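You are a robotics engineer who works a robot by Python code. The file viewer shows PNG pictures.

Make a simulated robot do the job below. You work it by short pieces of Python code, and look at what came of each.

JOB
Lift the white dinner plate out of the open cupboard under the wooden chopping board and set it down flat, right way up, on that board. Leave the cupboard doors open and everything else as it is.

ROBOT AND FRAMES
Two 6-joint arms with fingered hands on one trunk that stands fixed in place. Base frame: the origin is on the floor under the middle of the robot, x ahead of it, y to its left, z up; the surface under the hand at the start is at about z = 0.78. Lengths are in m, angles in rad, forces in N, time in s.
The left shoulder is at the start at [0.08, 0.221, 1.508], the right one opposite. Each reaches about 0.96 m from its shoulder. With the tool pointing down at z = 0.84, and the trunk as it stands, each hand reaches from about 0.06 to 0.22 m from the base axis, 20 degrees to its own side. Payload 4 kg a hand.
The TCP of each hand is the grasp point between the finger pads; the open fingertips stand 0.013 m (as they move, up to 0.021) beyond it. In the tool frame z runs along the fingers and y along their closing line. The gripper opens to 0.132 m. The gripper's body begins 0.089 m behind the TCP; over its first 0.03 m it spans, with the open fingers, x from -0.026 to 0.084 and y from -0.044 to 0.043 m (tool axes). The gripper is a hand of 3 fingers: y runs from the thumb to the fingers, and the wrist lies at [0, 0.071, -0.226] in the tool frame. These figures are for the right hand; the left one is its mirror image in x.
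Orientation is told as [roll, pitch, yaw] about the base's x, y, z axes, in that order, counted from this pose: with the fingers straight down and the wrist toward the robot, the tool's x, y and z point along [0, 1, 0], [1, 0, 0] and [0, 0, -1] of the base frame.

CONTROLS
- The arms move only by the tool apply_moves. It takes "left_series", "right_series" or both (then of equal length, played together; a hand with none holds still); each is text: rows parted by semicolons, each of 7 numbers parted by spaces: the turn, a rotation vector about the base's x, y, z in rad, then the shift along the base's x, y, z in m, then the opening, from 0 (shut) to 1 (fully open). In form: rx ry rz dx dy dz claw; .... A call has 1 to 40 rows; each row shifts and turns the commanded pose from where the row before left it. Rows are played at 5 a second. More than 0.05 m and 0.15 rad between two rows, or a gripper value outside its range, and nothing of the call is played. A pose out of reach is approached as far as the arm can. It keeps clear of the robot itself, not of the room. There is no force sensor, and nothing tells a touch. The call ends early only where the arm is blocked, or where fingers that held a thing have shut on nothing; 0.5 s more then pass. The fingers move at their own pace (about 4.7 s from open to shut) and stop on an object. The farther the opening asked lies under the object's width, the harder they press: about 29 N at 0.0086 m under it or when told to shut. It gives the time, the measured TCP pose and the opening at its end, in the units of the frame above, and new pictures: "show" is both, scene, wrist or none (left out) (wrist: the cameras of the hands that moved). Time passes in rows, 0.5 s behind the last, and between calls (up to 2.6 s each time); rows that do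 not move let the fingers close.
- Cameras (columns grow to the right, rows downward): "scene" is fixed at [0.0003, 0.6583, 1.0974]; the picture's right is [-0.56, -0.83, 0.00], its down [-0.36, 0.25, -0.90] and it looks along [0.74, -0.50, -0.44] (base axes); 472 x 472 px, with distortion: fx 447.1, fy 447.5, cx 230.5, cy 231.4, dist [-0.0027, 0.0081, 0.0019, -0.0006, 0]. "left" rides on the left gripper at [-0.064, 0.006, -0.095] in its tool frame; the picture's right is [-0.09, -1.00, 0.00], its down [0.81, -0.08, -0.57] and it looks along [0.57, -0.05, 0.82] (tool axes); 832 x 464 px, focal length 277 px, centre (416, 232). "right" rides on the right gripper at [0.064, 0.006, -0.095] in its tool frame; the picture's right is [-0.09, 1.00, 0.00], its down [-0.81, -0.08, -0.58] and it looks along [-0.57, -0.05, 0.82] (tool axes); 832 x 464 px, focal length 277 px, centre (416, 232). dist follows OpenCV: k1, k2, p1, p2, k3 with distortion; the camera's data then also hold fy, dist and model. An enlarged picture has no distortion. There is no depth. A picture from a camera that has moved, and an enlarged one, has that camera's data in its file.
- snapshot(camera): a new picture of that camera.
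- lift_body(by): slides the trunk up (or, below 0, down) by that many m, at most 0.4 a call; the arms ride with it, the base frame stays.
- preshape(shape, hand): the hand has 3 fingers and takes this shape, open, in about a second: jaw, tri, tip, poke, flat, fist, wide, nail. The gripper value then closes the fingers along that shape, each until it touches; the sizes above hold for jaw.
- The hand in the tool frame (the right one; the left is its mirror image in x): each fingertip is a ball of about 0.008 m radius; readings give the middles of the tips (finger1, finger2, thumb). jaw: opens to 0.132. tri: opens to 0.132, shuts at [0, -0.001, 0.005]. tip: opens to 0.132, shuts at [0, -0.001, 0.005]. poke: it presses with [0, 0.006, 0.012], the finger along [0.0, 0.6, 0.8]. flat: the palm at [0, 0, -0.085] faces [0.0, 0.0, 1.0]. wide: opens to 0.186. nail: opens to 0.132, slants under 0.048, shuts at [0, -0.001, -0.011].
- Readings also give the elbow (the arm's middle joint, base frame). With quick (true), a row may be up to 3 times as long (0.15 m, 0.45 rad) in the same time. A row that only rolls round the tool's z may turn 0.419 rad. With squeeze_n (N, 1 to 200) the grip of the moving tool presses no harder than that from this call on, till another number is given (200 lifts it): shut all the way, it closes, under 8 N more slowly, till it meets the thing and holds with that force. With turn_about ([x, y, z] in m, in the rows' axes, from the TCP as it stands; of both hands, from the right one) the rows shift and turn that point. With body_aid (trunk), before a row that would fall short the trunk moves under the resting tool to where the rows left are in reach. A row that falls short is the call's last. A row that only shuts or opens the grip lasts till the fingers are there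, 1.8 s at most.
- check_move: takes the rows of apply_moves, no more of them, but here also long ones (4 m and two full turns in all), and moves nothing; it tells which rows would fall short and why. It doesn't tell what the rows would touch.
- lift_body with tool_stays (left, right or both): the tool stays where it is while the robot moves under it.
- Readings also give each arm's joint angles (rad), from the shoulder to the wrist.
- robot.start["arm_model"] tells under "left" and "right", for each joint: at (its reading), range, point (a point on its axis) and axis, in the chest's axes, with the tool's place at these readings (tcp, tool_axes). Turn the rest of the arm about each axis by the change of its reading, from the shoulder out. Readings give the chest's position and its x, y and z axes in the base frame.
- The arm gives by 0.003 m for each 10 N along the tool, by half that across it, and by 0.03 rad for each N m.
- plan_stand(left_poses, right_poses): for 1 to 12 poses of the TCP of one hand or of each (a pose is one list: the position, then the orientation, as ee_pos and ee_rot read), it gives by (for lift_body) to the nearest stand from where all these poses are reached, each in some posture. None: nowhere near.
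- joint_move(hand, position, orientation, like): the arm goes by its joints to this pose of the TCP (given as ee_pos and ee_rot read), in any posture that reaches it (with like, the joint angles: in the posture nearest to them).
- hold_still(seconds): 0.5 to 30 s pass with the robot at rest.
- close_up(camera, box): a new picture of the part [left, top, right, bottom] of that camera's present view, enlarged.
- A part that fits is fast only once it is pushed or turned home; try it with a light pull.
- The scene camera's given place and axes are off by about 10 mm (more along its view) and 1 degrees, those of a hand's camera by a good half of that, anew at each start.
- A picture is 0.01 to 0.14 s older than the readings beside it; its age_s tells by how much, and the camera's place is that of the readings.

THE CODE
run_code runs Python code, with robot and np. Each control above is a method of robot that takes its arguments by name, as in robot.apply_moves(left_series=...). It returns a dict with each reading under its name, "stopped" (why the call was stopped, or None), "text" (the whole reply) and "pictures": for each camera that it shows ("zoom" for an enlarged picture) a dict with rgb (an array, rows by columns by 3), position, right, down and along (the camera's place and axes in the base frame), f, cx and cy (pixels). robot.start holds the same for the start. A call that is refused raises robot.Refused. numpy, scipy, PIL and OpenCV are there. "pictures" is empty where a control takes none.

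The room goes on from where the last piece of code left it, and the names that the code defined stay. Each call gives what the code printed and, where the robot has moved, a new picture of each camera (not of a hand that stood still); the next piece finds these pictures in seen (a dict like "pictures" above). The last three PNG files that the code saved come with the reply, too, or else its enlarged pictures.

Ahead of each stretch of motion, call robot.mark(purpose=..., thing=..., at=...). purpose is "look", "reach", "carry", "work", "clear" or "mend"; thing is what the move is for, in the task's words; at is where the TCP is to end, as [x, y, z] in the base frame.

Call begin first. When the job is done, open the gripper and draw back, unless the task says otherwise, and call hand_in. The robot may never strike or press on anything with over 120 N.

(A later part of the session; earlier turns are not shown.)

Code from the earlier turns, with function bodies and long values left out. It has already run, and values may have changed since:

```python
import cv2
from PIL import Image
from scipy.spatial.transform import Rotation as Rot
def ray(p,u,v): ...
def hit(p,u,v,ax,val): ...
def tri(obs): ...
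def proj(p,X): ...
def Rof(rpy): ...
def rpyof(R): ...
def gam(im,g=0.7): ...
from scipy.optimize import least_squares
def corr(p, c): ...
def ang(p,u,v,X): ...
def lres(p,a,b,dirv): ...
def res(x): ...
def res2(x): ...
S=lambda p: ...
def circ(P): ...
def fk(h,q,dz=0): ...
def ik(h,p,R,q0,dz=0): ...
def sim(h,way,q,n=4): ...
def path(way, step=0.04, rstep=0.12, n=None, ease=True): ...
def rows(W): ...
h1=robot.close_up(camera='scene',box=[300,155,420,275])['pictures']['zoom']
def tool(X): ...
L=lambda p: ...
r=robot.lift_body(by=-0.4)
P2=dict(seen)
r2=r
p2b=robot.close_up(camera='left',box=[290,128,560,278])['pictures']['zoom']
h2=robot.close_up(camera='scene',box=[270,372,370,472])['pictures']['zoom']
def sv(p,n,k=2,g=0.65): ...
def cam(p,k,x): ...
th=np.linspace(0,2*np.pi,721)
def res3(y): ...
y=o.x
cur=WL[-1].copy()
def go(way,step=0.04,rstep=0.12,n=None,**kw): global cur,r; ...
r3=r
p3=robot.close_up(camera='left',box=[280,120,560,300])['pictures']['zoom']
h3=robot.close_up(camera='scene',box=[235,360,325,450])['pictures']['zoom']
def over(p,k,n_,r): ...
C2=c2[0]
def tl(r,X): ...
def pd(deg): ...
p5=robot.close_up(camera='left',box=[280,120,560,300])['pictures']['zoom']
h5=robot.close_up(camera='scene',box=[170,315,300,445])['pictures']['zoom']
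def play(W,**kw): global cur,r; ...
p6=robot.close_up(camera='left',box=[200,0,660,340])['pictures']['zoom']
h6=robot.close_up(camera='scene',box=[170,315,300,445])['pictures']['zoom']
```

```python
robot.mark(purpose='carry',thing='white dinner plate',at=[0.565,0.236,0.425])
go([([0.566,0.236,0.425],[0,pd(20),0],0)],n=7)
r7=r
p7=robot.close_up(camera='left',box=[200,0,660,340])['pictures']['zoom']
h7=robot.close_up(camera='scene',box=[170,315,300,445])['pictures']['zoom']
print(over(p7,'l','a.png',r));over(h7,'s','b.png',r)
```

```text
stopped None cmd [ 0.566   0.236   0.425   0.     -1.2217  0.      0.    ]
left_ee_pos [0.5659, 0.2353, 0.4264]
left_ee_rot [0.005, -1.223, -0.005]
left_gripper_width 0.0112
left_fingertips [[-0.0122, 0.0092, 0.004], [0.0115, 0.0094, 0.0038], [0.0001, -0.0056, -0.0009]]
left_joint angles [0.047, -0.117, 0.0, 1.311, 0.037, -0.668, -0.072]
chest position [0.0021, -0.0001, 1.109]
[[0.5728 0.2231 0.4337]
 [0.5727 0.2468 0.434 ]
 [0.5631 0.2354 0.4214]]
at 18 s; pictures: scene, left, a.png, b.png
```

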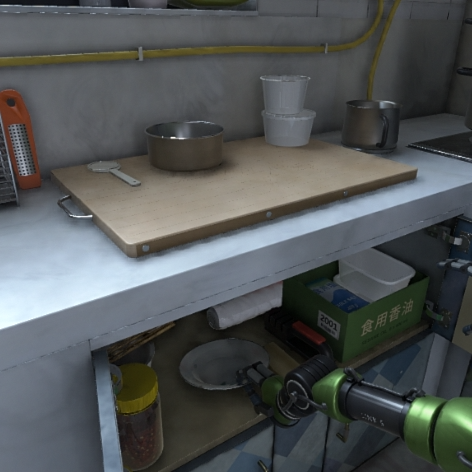

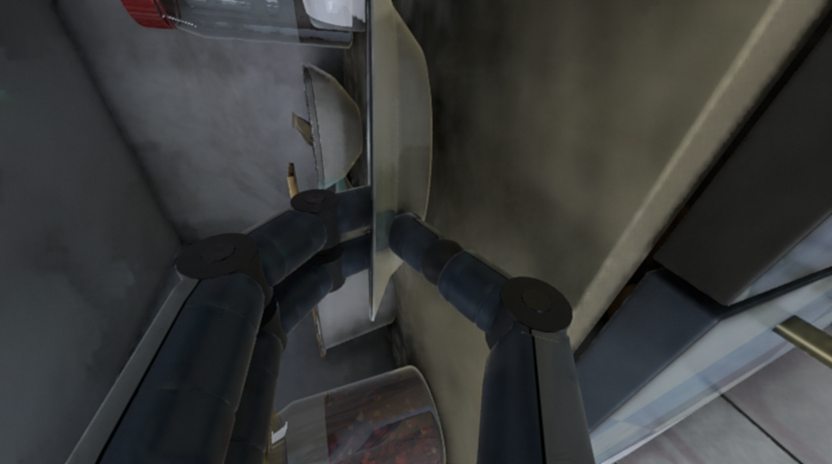

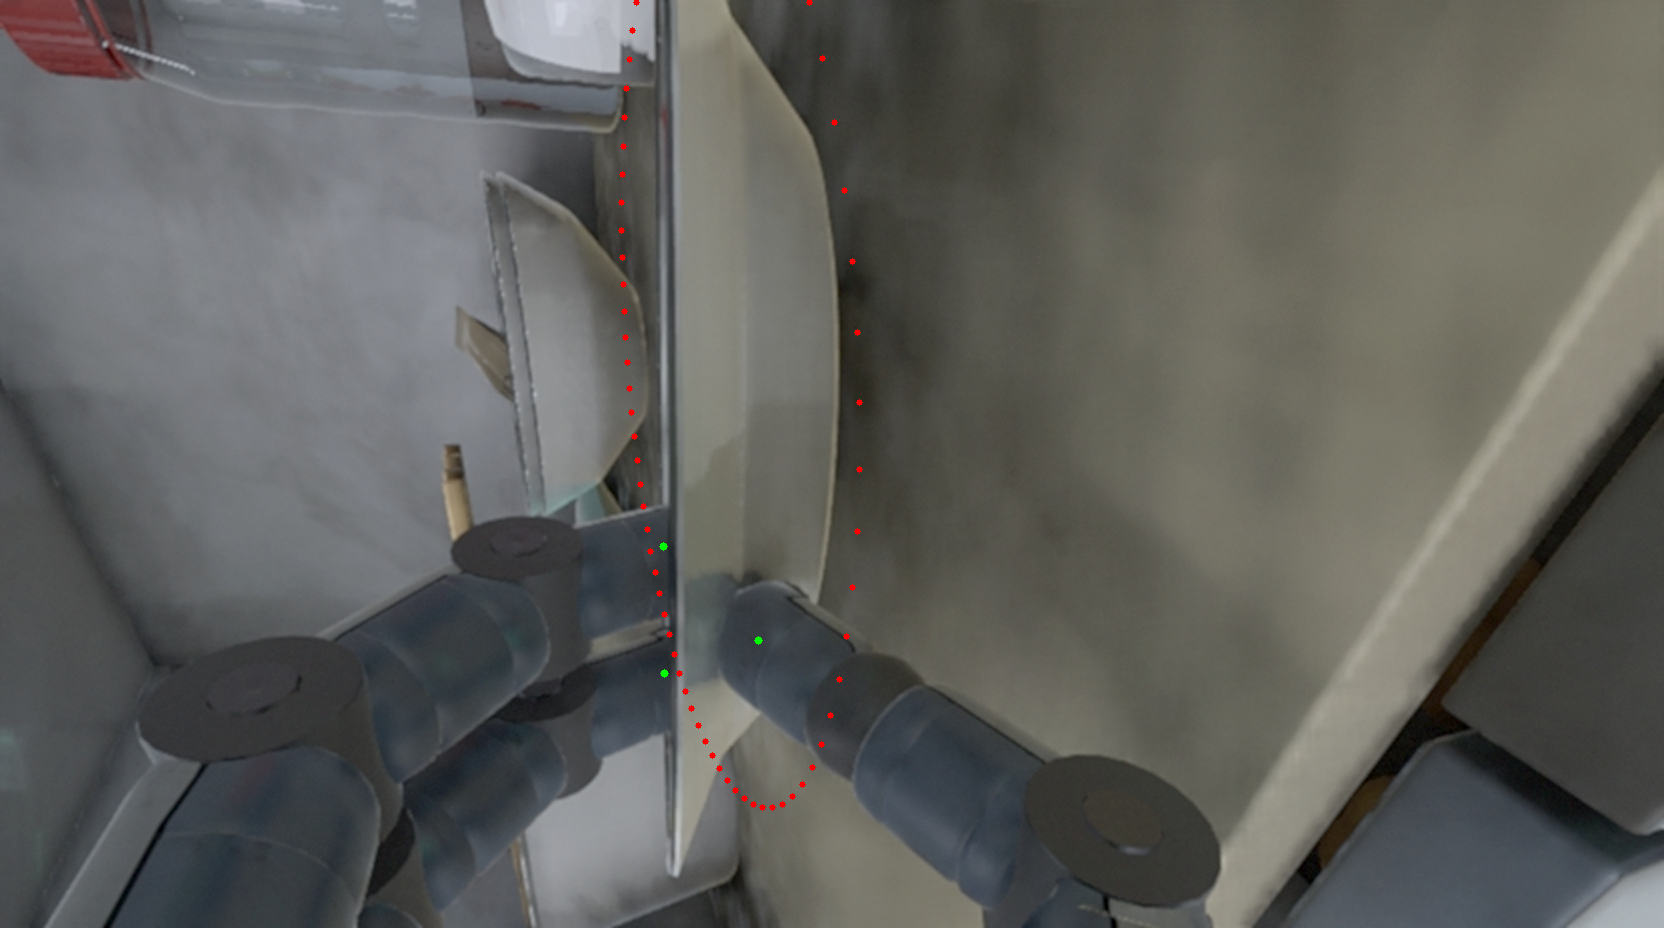

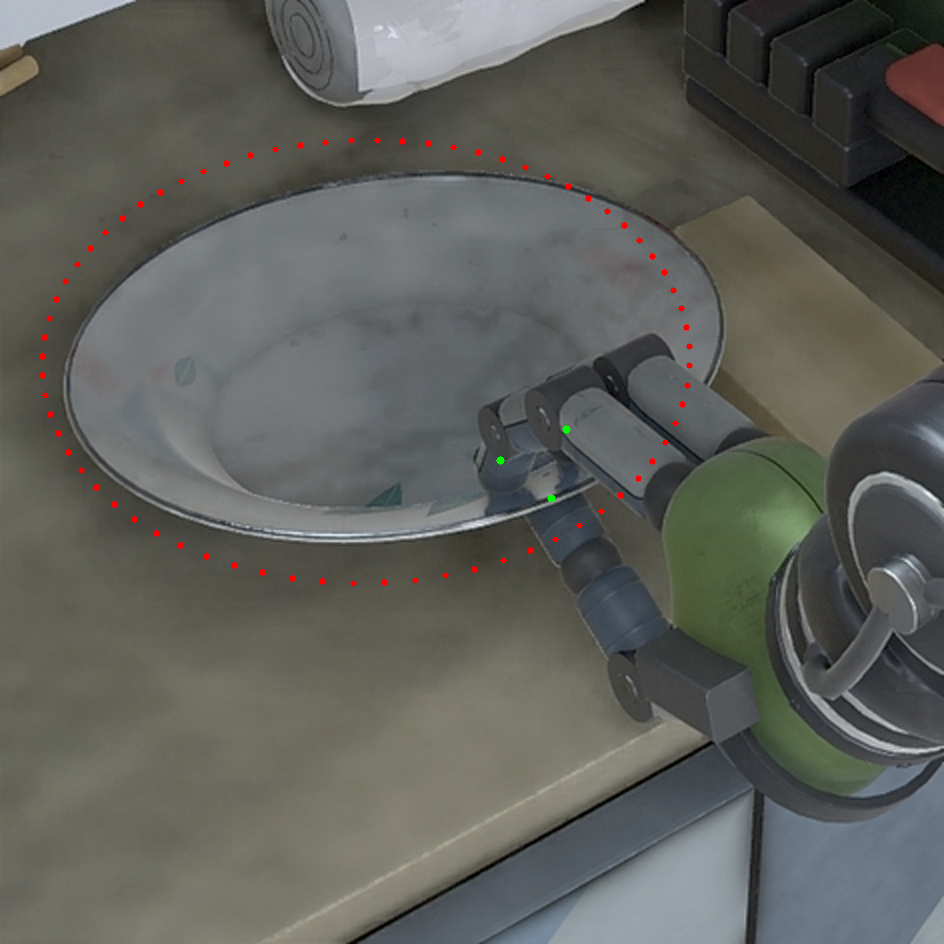

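```python
def fitplate(obs,c0,n0=(0,0)):
    def circle(v,rr=0.1008,dz=0):
        Rm=Rot.from_rotvec([v[3],v[4],0]).as_matrix()
        return v[:3]+np.c_[rr*np.cos(th),rr*np.sin(th),np.full_like(th,dz)]@Rm.T
    def f(v):
        C=circle(v);out=[]
        for c,P in obs:
            uv=proj(c,C)
            for u,w in P:
                q=np.array([u/2,w/2]);i=np.argmin(((uv[:-1]-q)**2).sum(1));t=uv[i+1]-uv[i];t/=np.linalg.norm(t);e=q-uv[i];out.append((t[0]*e[1]-t[1]*e[0])/c['f']*np.linalg.norm(v[:3]-c['position'])*1000)
        return out
    o=least_squares(f,np.r_[c0,n0],x_scale=[.01,.01,.01,.1,.1]);print('centre',o.x[:3],'tilt deg about x,y',np.degrees(o.x[3:]),'rms mm',np.sqrt(np.mean(o.fun**2)));return o.x
v7=fitplate([(S(h7),[(68,385),(100,300),(180,237),(300,190),(450,174),(570,187),(670,232),(720,320),(560,497),(450,528),(330,538),(200,517),(105,463)]),(L(p7),[(673,872),(667,20),(669,300),(657,20),(659,300)])],[0.645,0.235,0.42],(0,0.2))
q=r['left_joint angles']
way=[(cur[:3],cur[3:6],-0.4),([0.515,0.25,0.445],[0,pd(-8),-0.3],-0.4),([0.43,0.21,0.50],[0,pd(-12),-0.65],-0.4),([0.325,0.12,0.52],[0,pd(-12),-1.05],-0.4)]
sim('left',way,q)
W=path([(cur[:3],cur[3:6],0)]+[(a,b,0) for a,b,c in way[1:]],step=0.02,rstep=0.06)
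print(len(W),robot.check_move(left_series=rows(W))['text'])
```

```text
centre [0.6487 0.2333 0.4174] tilt deg about x,y [ 0.8201 10.8159] rms mm 1.0049320935432968
[0.55 0.24 0.43] [ 0.   -1.34 -0.08] -0.4 q [ 0.13 -0.15  1.28  0.25 -0.5  -0.38] e0.000 elb [0.06 0.22 0.73] wr [0.35 0.25 0.55]
[0.54 0.24 0.44] [ 0.   -1.47 -0.15] -0.4 q [ 0.22 -0.17  1.22  0.69 -0.4  -0.92] e0.000 elb [0.05 0.21 0.73] wr [0.33 0.28 0.53]
[0.53 0.25 0.44] [ 0.   -1.59 -0.22] -0.4 q [ 0.33 -0.16  1.13  1.23 -0.45 -1.56] e0.000 elb [0.06 0.21 0.73] wr [0.31 0.3  0.51]
[0.52 0.25 0.44] [ 0.   -1.71 -0.3 ] -0.4 q [ 0.43 -0.12  1.    1.56 -0.6  -2.  ] e0.000 elb [0.07 0.22 0.73] wr [0.29 0.32 0.48]

[0.49 0.24 0.46] [ 0.   -1.73 -0.39] -0.4 q [ 0.5  -0.16  1.08  1.45 -0.73 -1.97] e0.000 elb [0.06 0.21 0.73] wr [0.28 0.33 0.49]
[0.47 0.23 0.47] [ 0.   -1.75 -0.48] -0.4 q [ 0.56 -0.2   1.15  1.37 -0.87 -1.97] e0.000 elb [0.05 0.2  0.73] wr [0.26 0.34 0.5 ]
[0.45 0.22 0.49] [ 0.   -1.76 -0.56] -0.4 q [ 0.63 -0.24  1.22  1.3  -1.   -1.98] e0.000 elb [0.04 0.19 0.73] wr [0.25 0.35 0.51]
[0.43 0.21 0.5 ] [ 0.   -1.78 -0.65] -0.4 q [ 0.68 -0.26  1.27  1.25 -1.13 -2.  ] e0.000 elb [0.03 0.18 0.74] wr [0.24 0.35 0.52]

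[0.4  0.19 0.5 ] [ 0.   -1.78 -0.75] -0.4 q [ 0.7  -0.3   1.32  1.2  -1.23 -2.02] e0.000 elb [0.02 0.17 0.74] wr [0.23 0.35 0.53]
[0.38 0.16 0.51] [ 0.   -1.78 -0.85] -0.4 q [ 0.71 -0.33  1.36  1.15 -1.32 -2.05] e0.000 elb [0.01 0.16 0.74] wr [0.22 0.34 0.53]
[0.35 0.14 0.52] [ 0.   -1.78 -0.95] -0.4 q [ 0.7  -0.37  1.4   1.11 -1.39 -2.08] e0.000 elb [0.   0.16 0.74] wr [0.21 0.33 0.54]
[0.32 0.12 0.52] [ 0.   -1.78 -1.05] -0.4 q [ 0.68 -0.4   1.44  1.07 -1.45 -2.11] e0.000 elb [-0.01  0.15  0.75] wr [0.21 0.32 0.54]

26 every row is in reach
left fingertips at the last pose, as now bent (base frame): [[0.315, 0.112, 0.531], [0.337, 0.123, 0.531], [0.325, 0.119, 0.515]]
at 18 s; pictures: scene
```

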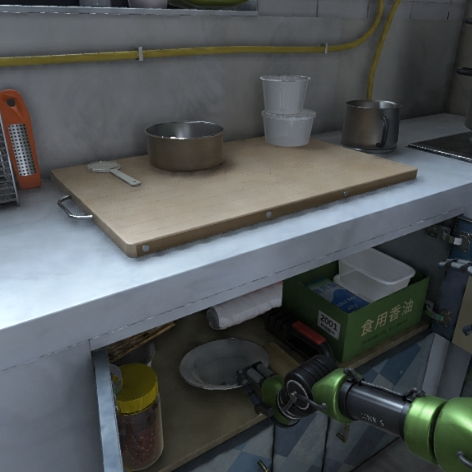

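```python
robot.mark(purpose='carry',thing='white dinner plate',at=[0.518,0.259,0.442])
go([([0.518,0.259,0.442],[0,pd(-8),-0.28],0)],n=13)
r8=r
p8=robot.close_up(camera='left',box=[200,0,660,340])['pictures']['zoom']
h8=robot.close_up(camera='scene',box=[180,315,320,455])['pictures']['zoom']
sv(p8,'a.png');sv(h8,'b.png')
```

```text
stopped None cmd [ 0.518   0.259   0.442   0.     -1.7104 -0.28    0.    ]
left_ee_pos [0.5182, 0.259, 0.4442]
left_ee_rot [3.137, -1.433, 2.864]
left_gripper_width 0.0099
left_fingertips [[-0.0124, 0.0088, 0.0043], [0.0115, 0.0094, 0.0038], [0.0003, -0.006, 0.0]]
left_joint angles [0.445, -0.103, 0.0, 0.977, 1.573, -0.597, -2.012]
chest position [0.0011, -0.0002, 1.1081]
at 21 s; pictures: scene, left, a.png, b.png
```

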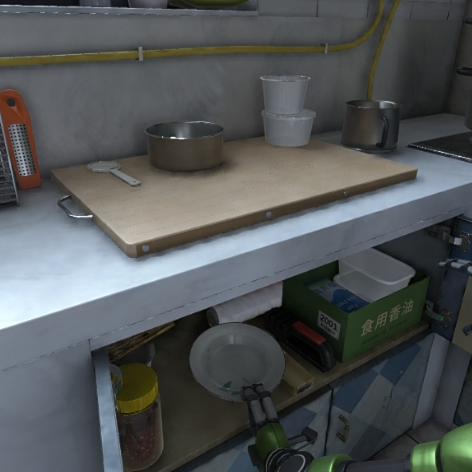

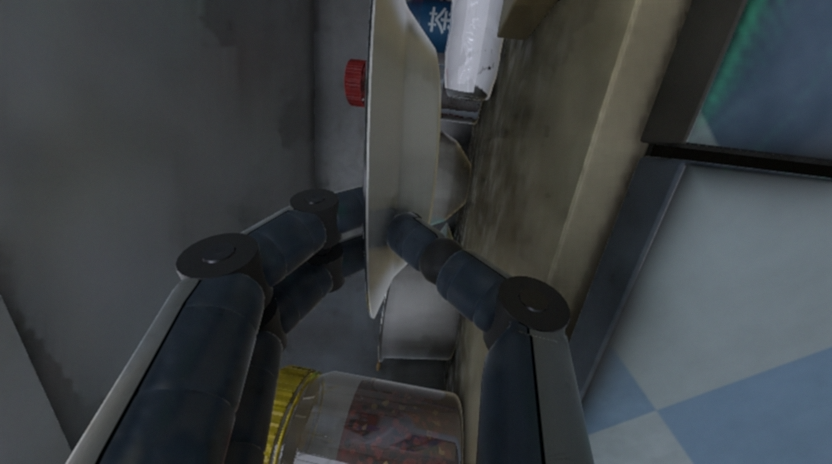

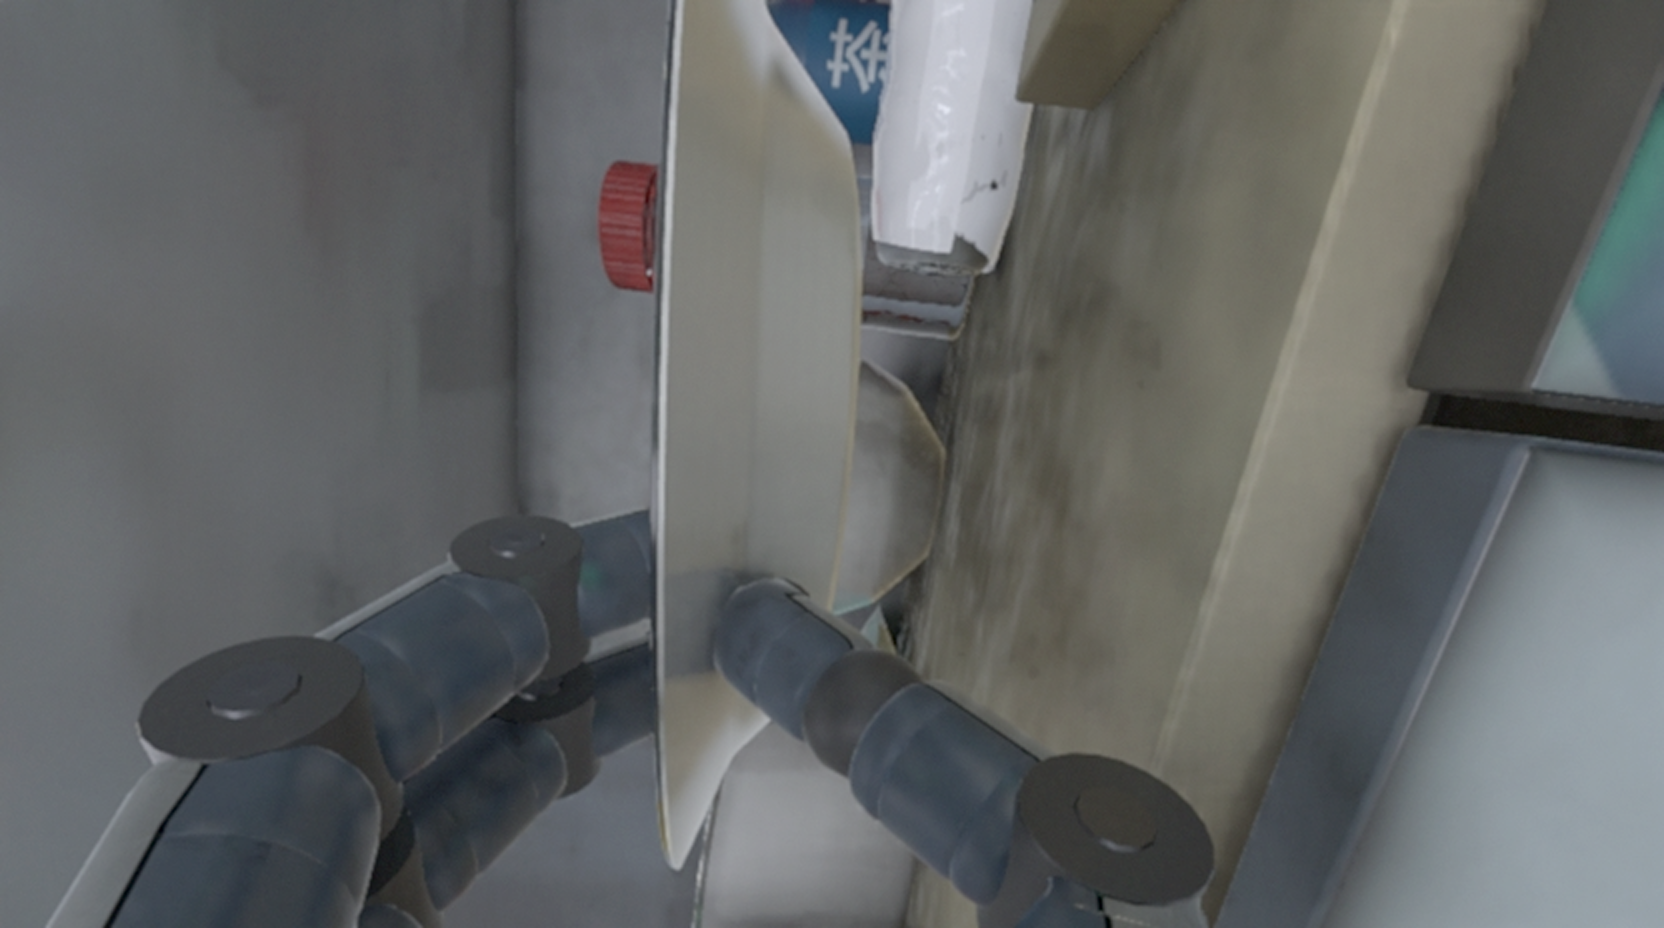

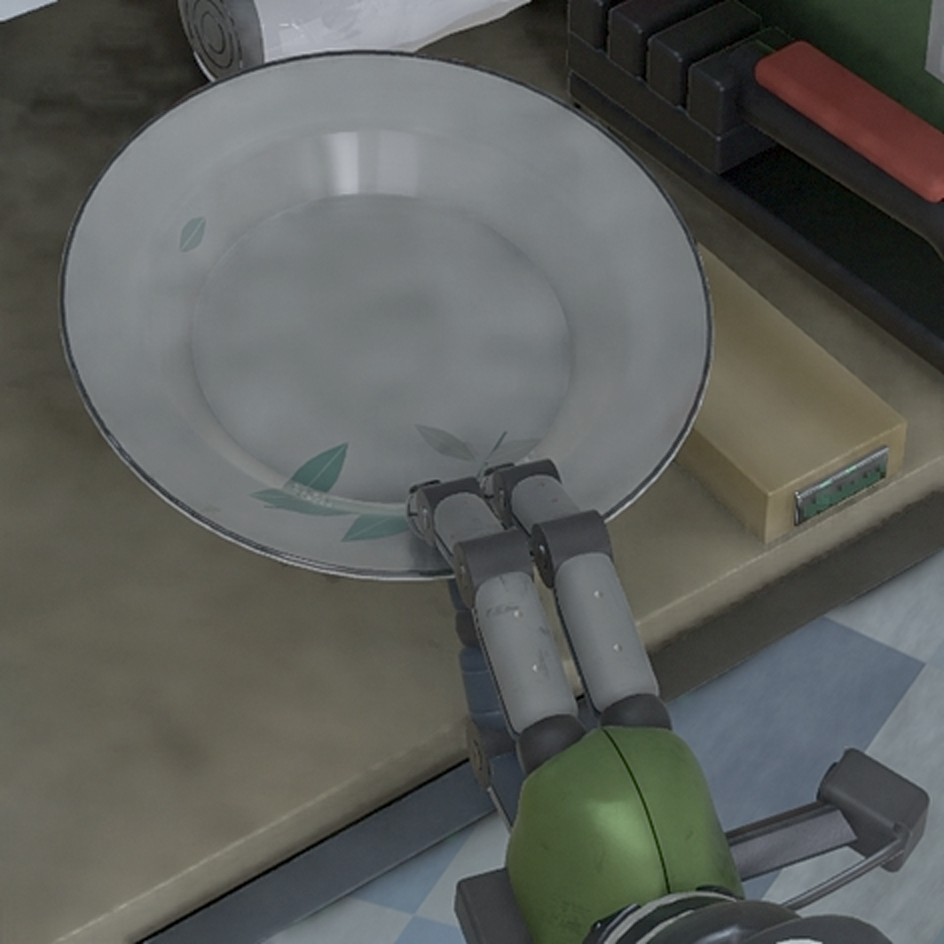

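```python
v8=fitplate([(S(h8),[(63,300),(88,195),(150,122),(250,68),(360,52),(470,66),(570,108),(660,182),(710,320),(690,420),(630,500),(400,576),(300,563),(200,522),(120,447),(80,380)]),(L(p8),[(674,866),(671,20),(662,300),(657,500)])],[0.60,0.235,0.465],(0,-0.15))
def rel(v,r):
    R=Rof(r['left_ee_rot']);n=Rot.from_rotvec([v[3],v[4],0]).apply([0,0,1]);print('in tool: centre',tl(r,v[:3]),'normal',R.T@n);return tl(r,v[:3]),R.T@n
rel(v8,r8)
r=robot.hold_still(seconds=2);print(r['left_gripper_width'],r['left_fingertips'],r['clock'])
p9=robot.close_up(camera='left',box=[200,0,660,340])['pictures']['zoom']
h9=robot.close_up(camera='scene',box=[180,315,320,455])['pictures']['zoom']
def cmp(a,b,n):
    g=lambda p:cv2.cvtColor(gam(p['rgb'],0.65),cv2.COLOR_RGB2GRAY)
    Image.fromarray(cv2.resize(np.dstack([g(a),g(b),g(b)]),None,fx=2,fy=2,interpolation=cv2.INTER_CUBIC)).save(n)
cmp(p8,p9,'a.png');cmp(h8,h9,'b.png')
```

```text
centre [0.5941 0.2358 0.4671] tilt deg about x,y [ -2.9256 -10.5896] rms mm 0.4027526421258272
in tool: centre [-0.0011  0.0118  0.0818] normal [-0.0018  0.9985 -0.0539]
0.01 [[-0.0124, 0.0088, 0.0043], [0.0115, 0.0094, 0.0038], [0.0003, -0.006, 0.0]] 23.2
at 23 s; pictures: scene, a.png, b.png
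```

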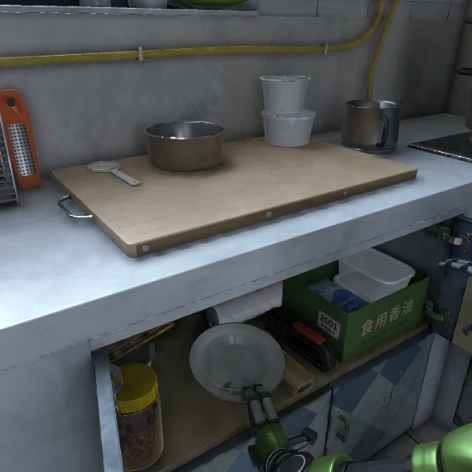

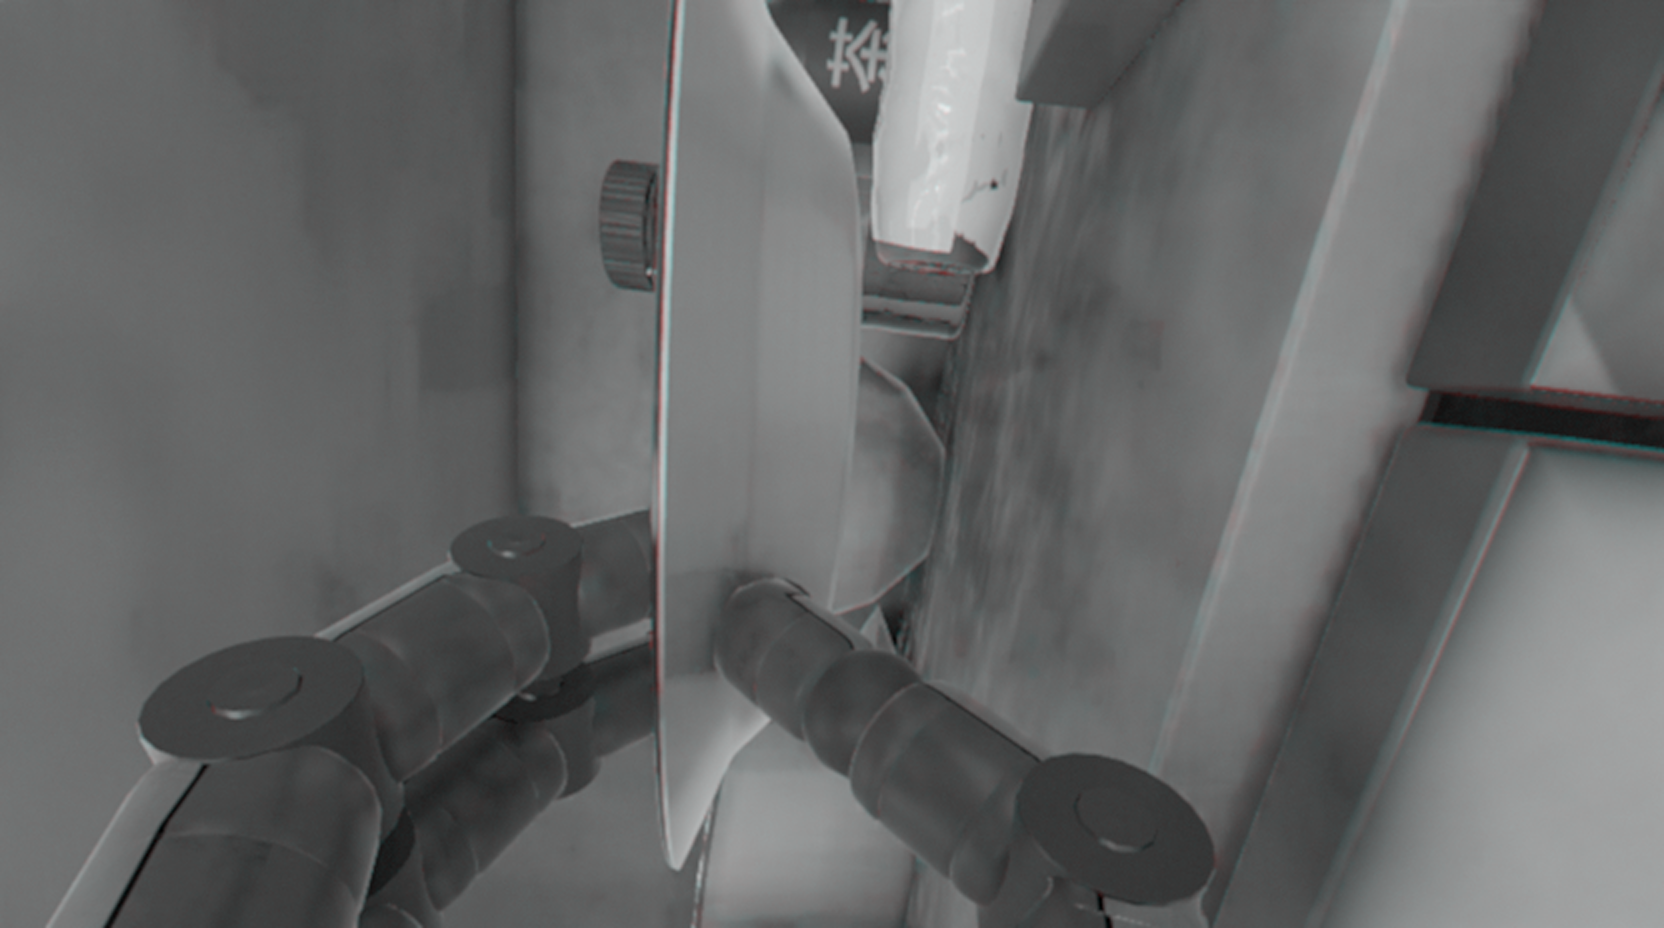

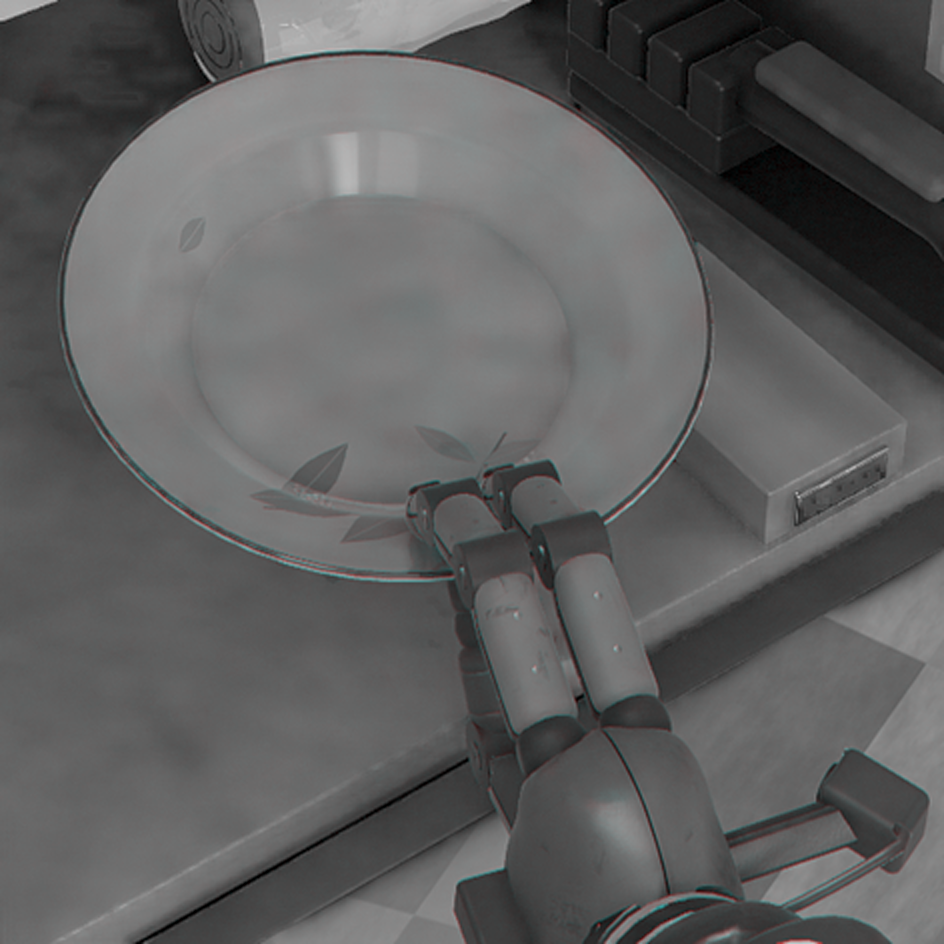

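```python
way=[([0.425,0.228,0.478],[0,pd(0),-0.58],0),([0.309,0.129,0.49],[0,pd(2),-1.0],0)]
W=path([(cur[:3],cur[3:6],0)]+way,step=0.02,rstep=0.06)
ck=robot.check_move(left_series=rows(W))['text'];print(len(W),ck)
if 'every row is in reach' in ck:
    robot.mark(purpose='carry',thing='white dinner plate',at=way[-1][0])
    go(way,step=0.02,rstep=0.06)
    R=Rof(r['left_ee_rot']);print('plate centre',np.array(r['left_ee_pos'])+R@[-0.001,0.012,0.082],r['left_elbow'])
```

```text
17 left hand would fall short: row 12, 13, 14, 15, 16 (row 12: the arm would meet the robot's body; short by 0.014 m and 0.035 rad; the last pose is in reach with the trunk moved by 0.05 m; with body_aid the robot looks for a place from which the rows are in reach)
left fingertips at the last pose, as now bent (base frame): [[0.301, 0.118, 0.5], [0.322, 0.131, 0.5], [0.309, 0.128, 0.485]]
at 23 s; pictures: scene
```

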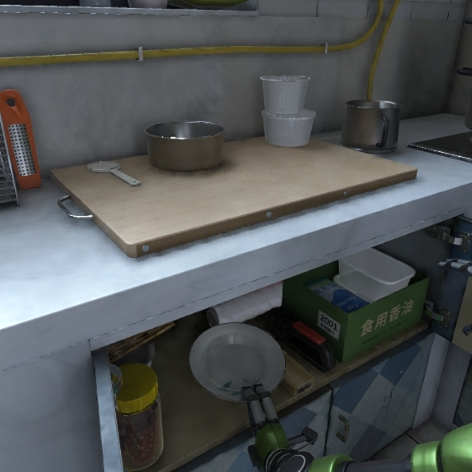

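```python
for (cx,cy,z,ph,ps) in [(0.358,0.05,0.47,0,-1.15),(0.358,0.04,0.47,0,-1.05),(0.358,0.07,0.47,0,-1.25),(0.358,0.03,0.48,2,-1.1)]:
    e=[cx-0.082*np.cos(ps),cy-0.082*np.sin(ps),z]
    way=[([0.43,0.222,0.465],[0,pd(-2),-0.66],0),(e,[0,pd(ph),ps],0)]
    W=path([(cur[:3],cur[3:6],0)]+way,step=0.02,rstep=0.06)
    q=r['left_joint angles']
    for w in W: q,_=ik('left',w[:3],Rof(w[3:6]),q,-0.4)
    print((cx,cy,z,ph,ps),q.round(2),fk('left',q,-0.4)[2][3],robot.check_move(left_series=rows(W))['text'].split('\n')[0])
```

```text
(0.358, 0.05, 0.47, 0, -1.15) [ 0.63 -0.34  0.    1.4   0.87 -1.39 -2.09] [0.0062 0.1673 0.7419] every row is in reach
(0.358, 0.04, 0.47, 0, -1.05) [ 0.6  -0.43  0.    1.45  0.92 -1.29 -2.05] [-0.0194  0.1521  0.7507] left hand would fall short: row 16, 17 (row 16: the arm would meet the robot's body; short by 0.006 m and 0.017 rad; the last pose is in reach with the trunk moved by 0.05 m; with body_aid the robot looks for a place from which the rows are in reach)
(0.358, 0.07, 0.47, 0, -1.25) [ 0.66 -0.25  0.    1.33  0.81 -1.5  -2.15] [0.037  0.1871 0.7347] every row is in reach
(0.358, 0.03, 0.48, 2, -1.1) [ 0.53 -0.43  0.    1.52  0.88 -1.29 -1.98] [-0.0266  0.1587  0.7515] left hand would fall short: row 16, 17 (row 16: the arm would meet the robot's body; short by 0.012 m and 0.035 rad; the last pose is in reach with the trunk moved by 0.05 m; with body_aid the robot looks for a place from which the rows are in reach)
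at 23 s; pictures: scene
```

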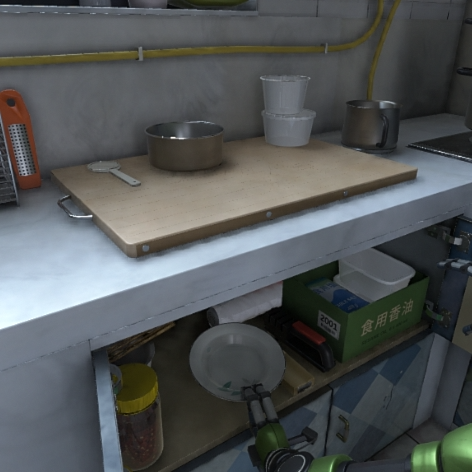

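```python
ps=-1.23;e=[0.356-0.082*np.cos(ps),0.07-0.082*np.sin(ps),0.478]
way=[([0.43,0.226,0.468],[0,pd(-2),-0.68],0),(e,[0,pd(1),ps],0)]
W=path([(cur[:3],cur[3:6],0)]+way,step=0.02,rstep=0.06)
ck=robot.check_move(left_series=rows(W))['text'];print(len(W),ck)
if 'every row is in reach' in ck:
    robot.mark(purpose='carry',thing='white dinner plate',at=[float(a) for a in e])
    go(way,step=0.02,rstep=0.06)
    R=Rof(r['left_ee_rot']);print('plate centre',np.array(r['left_ee_pos'])+R@[-0.001,0.012,0.082],r['left_elbow'])
```

```text
20 every row is in reach
left fingertips at the last pose, as now bent (base frame): [[0.319, 0.138, 0.488], [0.341, 0.147, 0.488], [0.329, 0.146, 0.473]]
stopped None cmd [ 0.3286  0.1473  0.478   0.     -1.5533 -1.23    0.    ]
left_ee_pos [0.3294, 0.1464, 0.4797]
left_ee_rot [0.057, -1.558, -1.286]
left_gripper_width 0.0083
left_fingertips [[-0.0124, 0.0088, 0.0043], [0.0115, 0.0094, 0.0038], [-0.0001, -0.0071, 0.0014]]
left_joint angles [0.668, -0.288, 0.0, 1.405, 0.803, -1.503, -2.119]
chest position [0.0007, -0.0004, 1.1081]
plate centre [0.356  0.0687 0.4907] [0.0268, 0.1789, 0.7367]
at 27 s; pictures: scene, left
```

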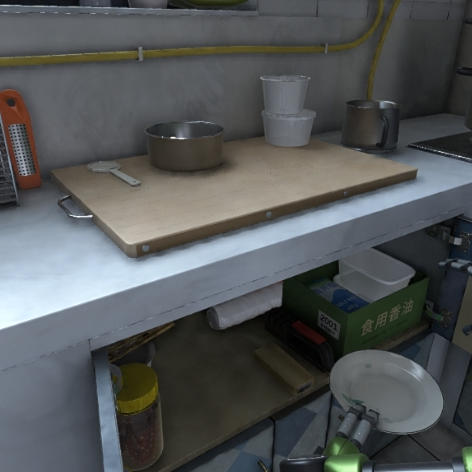

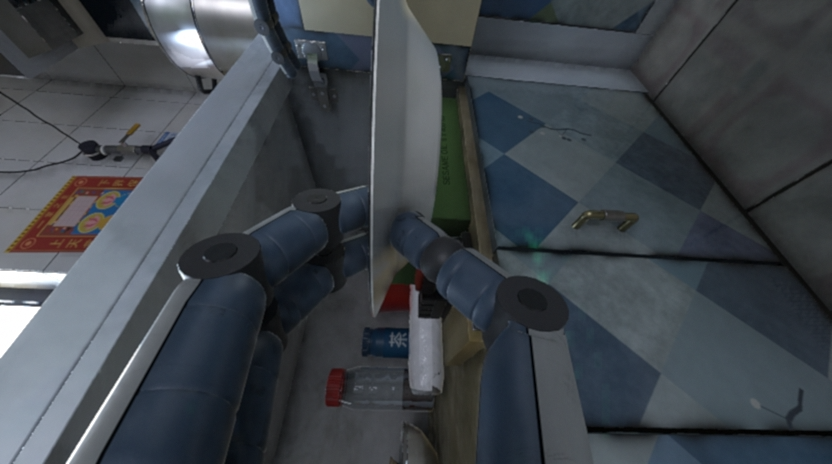

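```python
r10=r
p10=robot.close_up(camera='left',box=[200,0,660,340])['pictures']['zoom']
h10=robot.close_up(camera='scene',box=[320,332,460,472])['pictures']['zoom']
cmp(p9,p10,'a.png');sv(h10,'b.png')
```

```text
at 27 s; pictures: a.png, b.png
```

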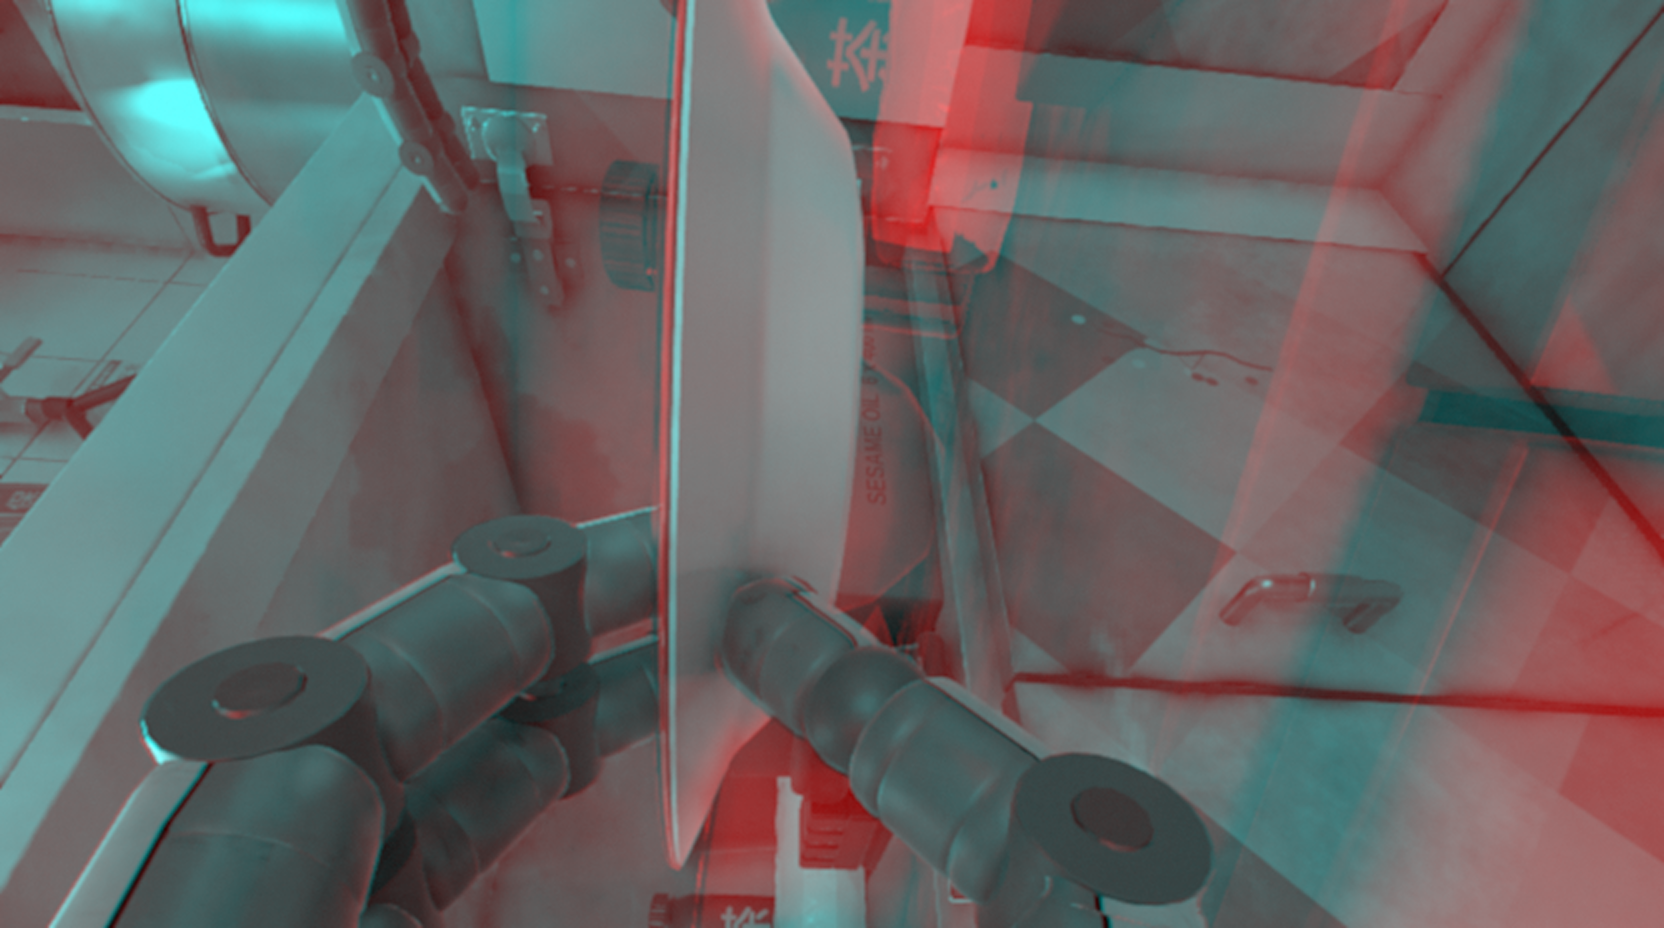

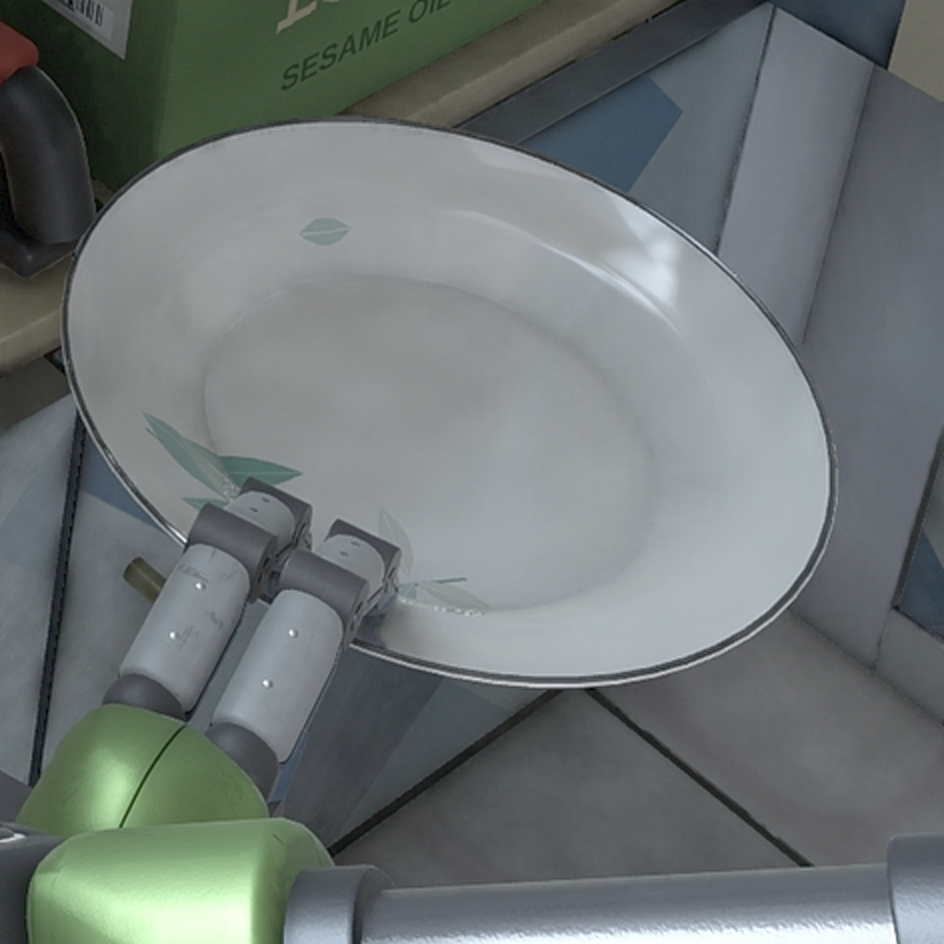

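```python
v10=fitplate([(S(h10),[(66,330),(90,228),(180,152),(320,120),(470,134),(600,183),(720,263),(800,365),(831,480),(805,575),(720,645),(600,678),(480,676),(380,655),(160,515),(95,435)])],[0.356,0.069,0.49],(0,0));rel(v10,r10)
if v10[0]+0.103<0.472:
    robot.mark(purpose='carry',thing='white dinner plate',at=[0.329,0.147,0.878])
    r=robot.lift_body(by=0.4);cur[2]+=0.4;print(r['text'])
    p11=robot.close_up(camera='left',box=[200,0,660,340])['pictures']['zoom'];cmp(p10,p11,'a.png')
```

```text
centre [0.3542 0.0683 0.4904] tilt deg about x,y [-2.4531 -1.4472] rms mm 0.41911833690214967
in tool: centre [-0.0028  0.0118  0.0817] normal [-0.0087  0.9981 -0.0615]
clock: 32.7
left_ee_pos: [0.3287, 0.1456, 0.8792]
left_ee_rot: [0.122, -1.556, -1.349]
left_gripper_width: 0.0083
left_shape: jaw
left_fingertips: [[-0.0124, 0.0088, 0.0043], [0.0115, 0.0094, 0.0038], [-0.0001, -0.0071, 0.0014]]
left_joint angles: [0.667, -0.29, 0.0, 1.407, 0.805, -1.499, -2.119]
left_elbow: [0.0255, 0.1779, 1.1364]
right_ee_pos: [0.3904, -0.1905, 0.9782]
right_ee_rot: [0.0, -0.997, 0.001]
right_gripper_width: 0.1319
right_shape: jaw
right_fingertips: [[0.0116, 0.075, 0.004], [-0.0123, 0.0735, 0.0042], [0.0008, -0.0755, 0.0037]]
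right_joint angles: [-0.185, -0.604, 0.0, 2.236, -0.056, -1.337, 0.19]
right_elbow: [-0.0988, -0.2533, 1.1773]
trunk travel left (down, up): [-0.76, 0.08]
chest position: [0.0012, 0.0001, 1.507]
chest axes: [[1.0, 0.0, -0.0006], [0.0, 1.0, 0.0], [0.0006, 0.0, 1.0]]
at 33 s; pictures: scene, right, left, a.png
```

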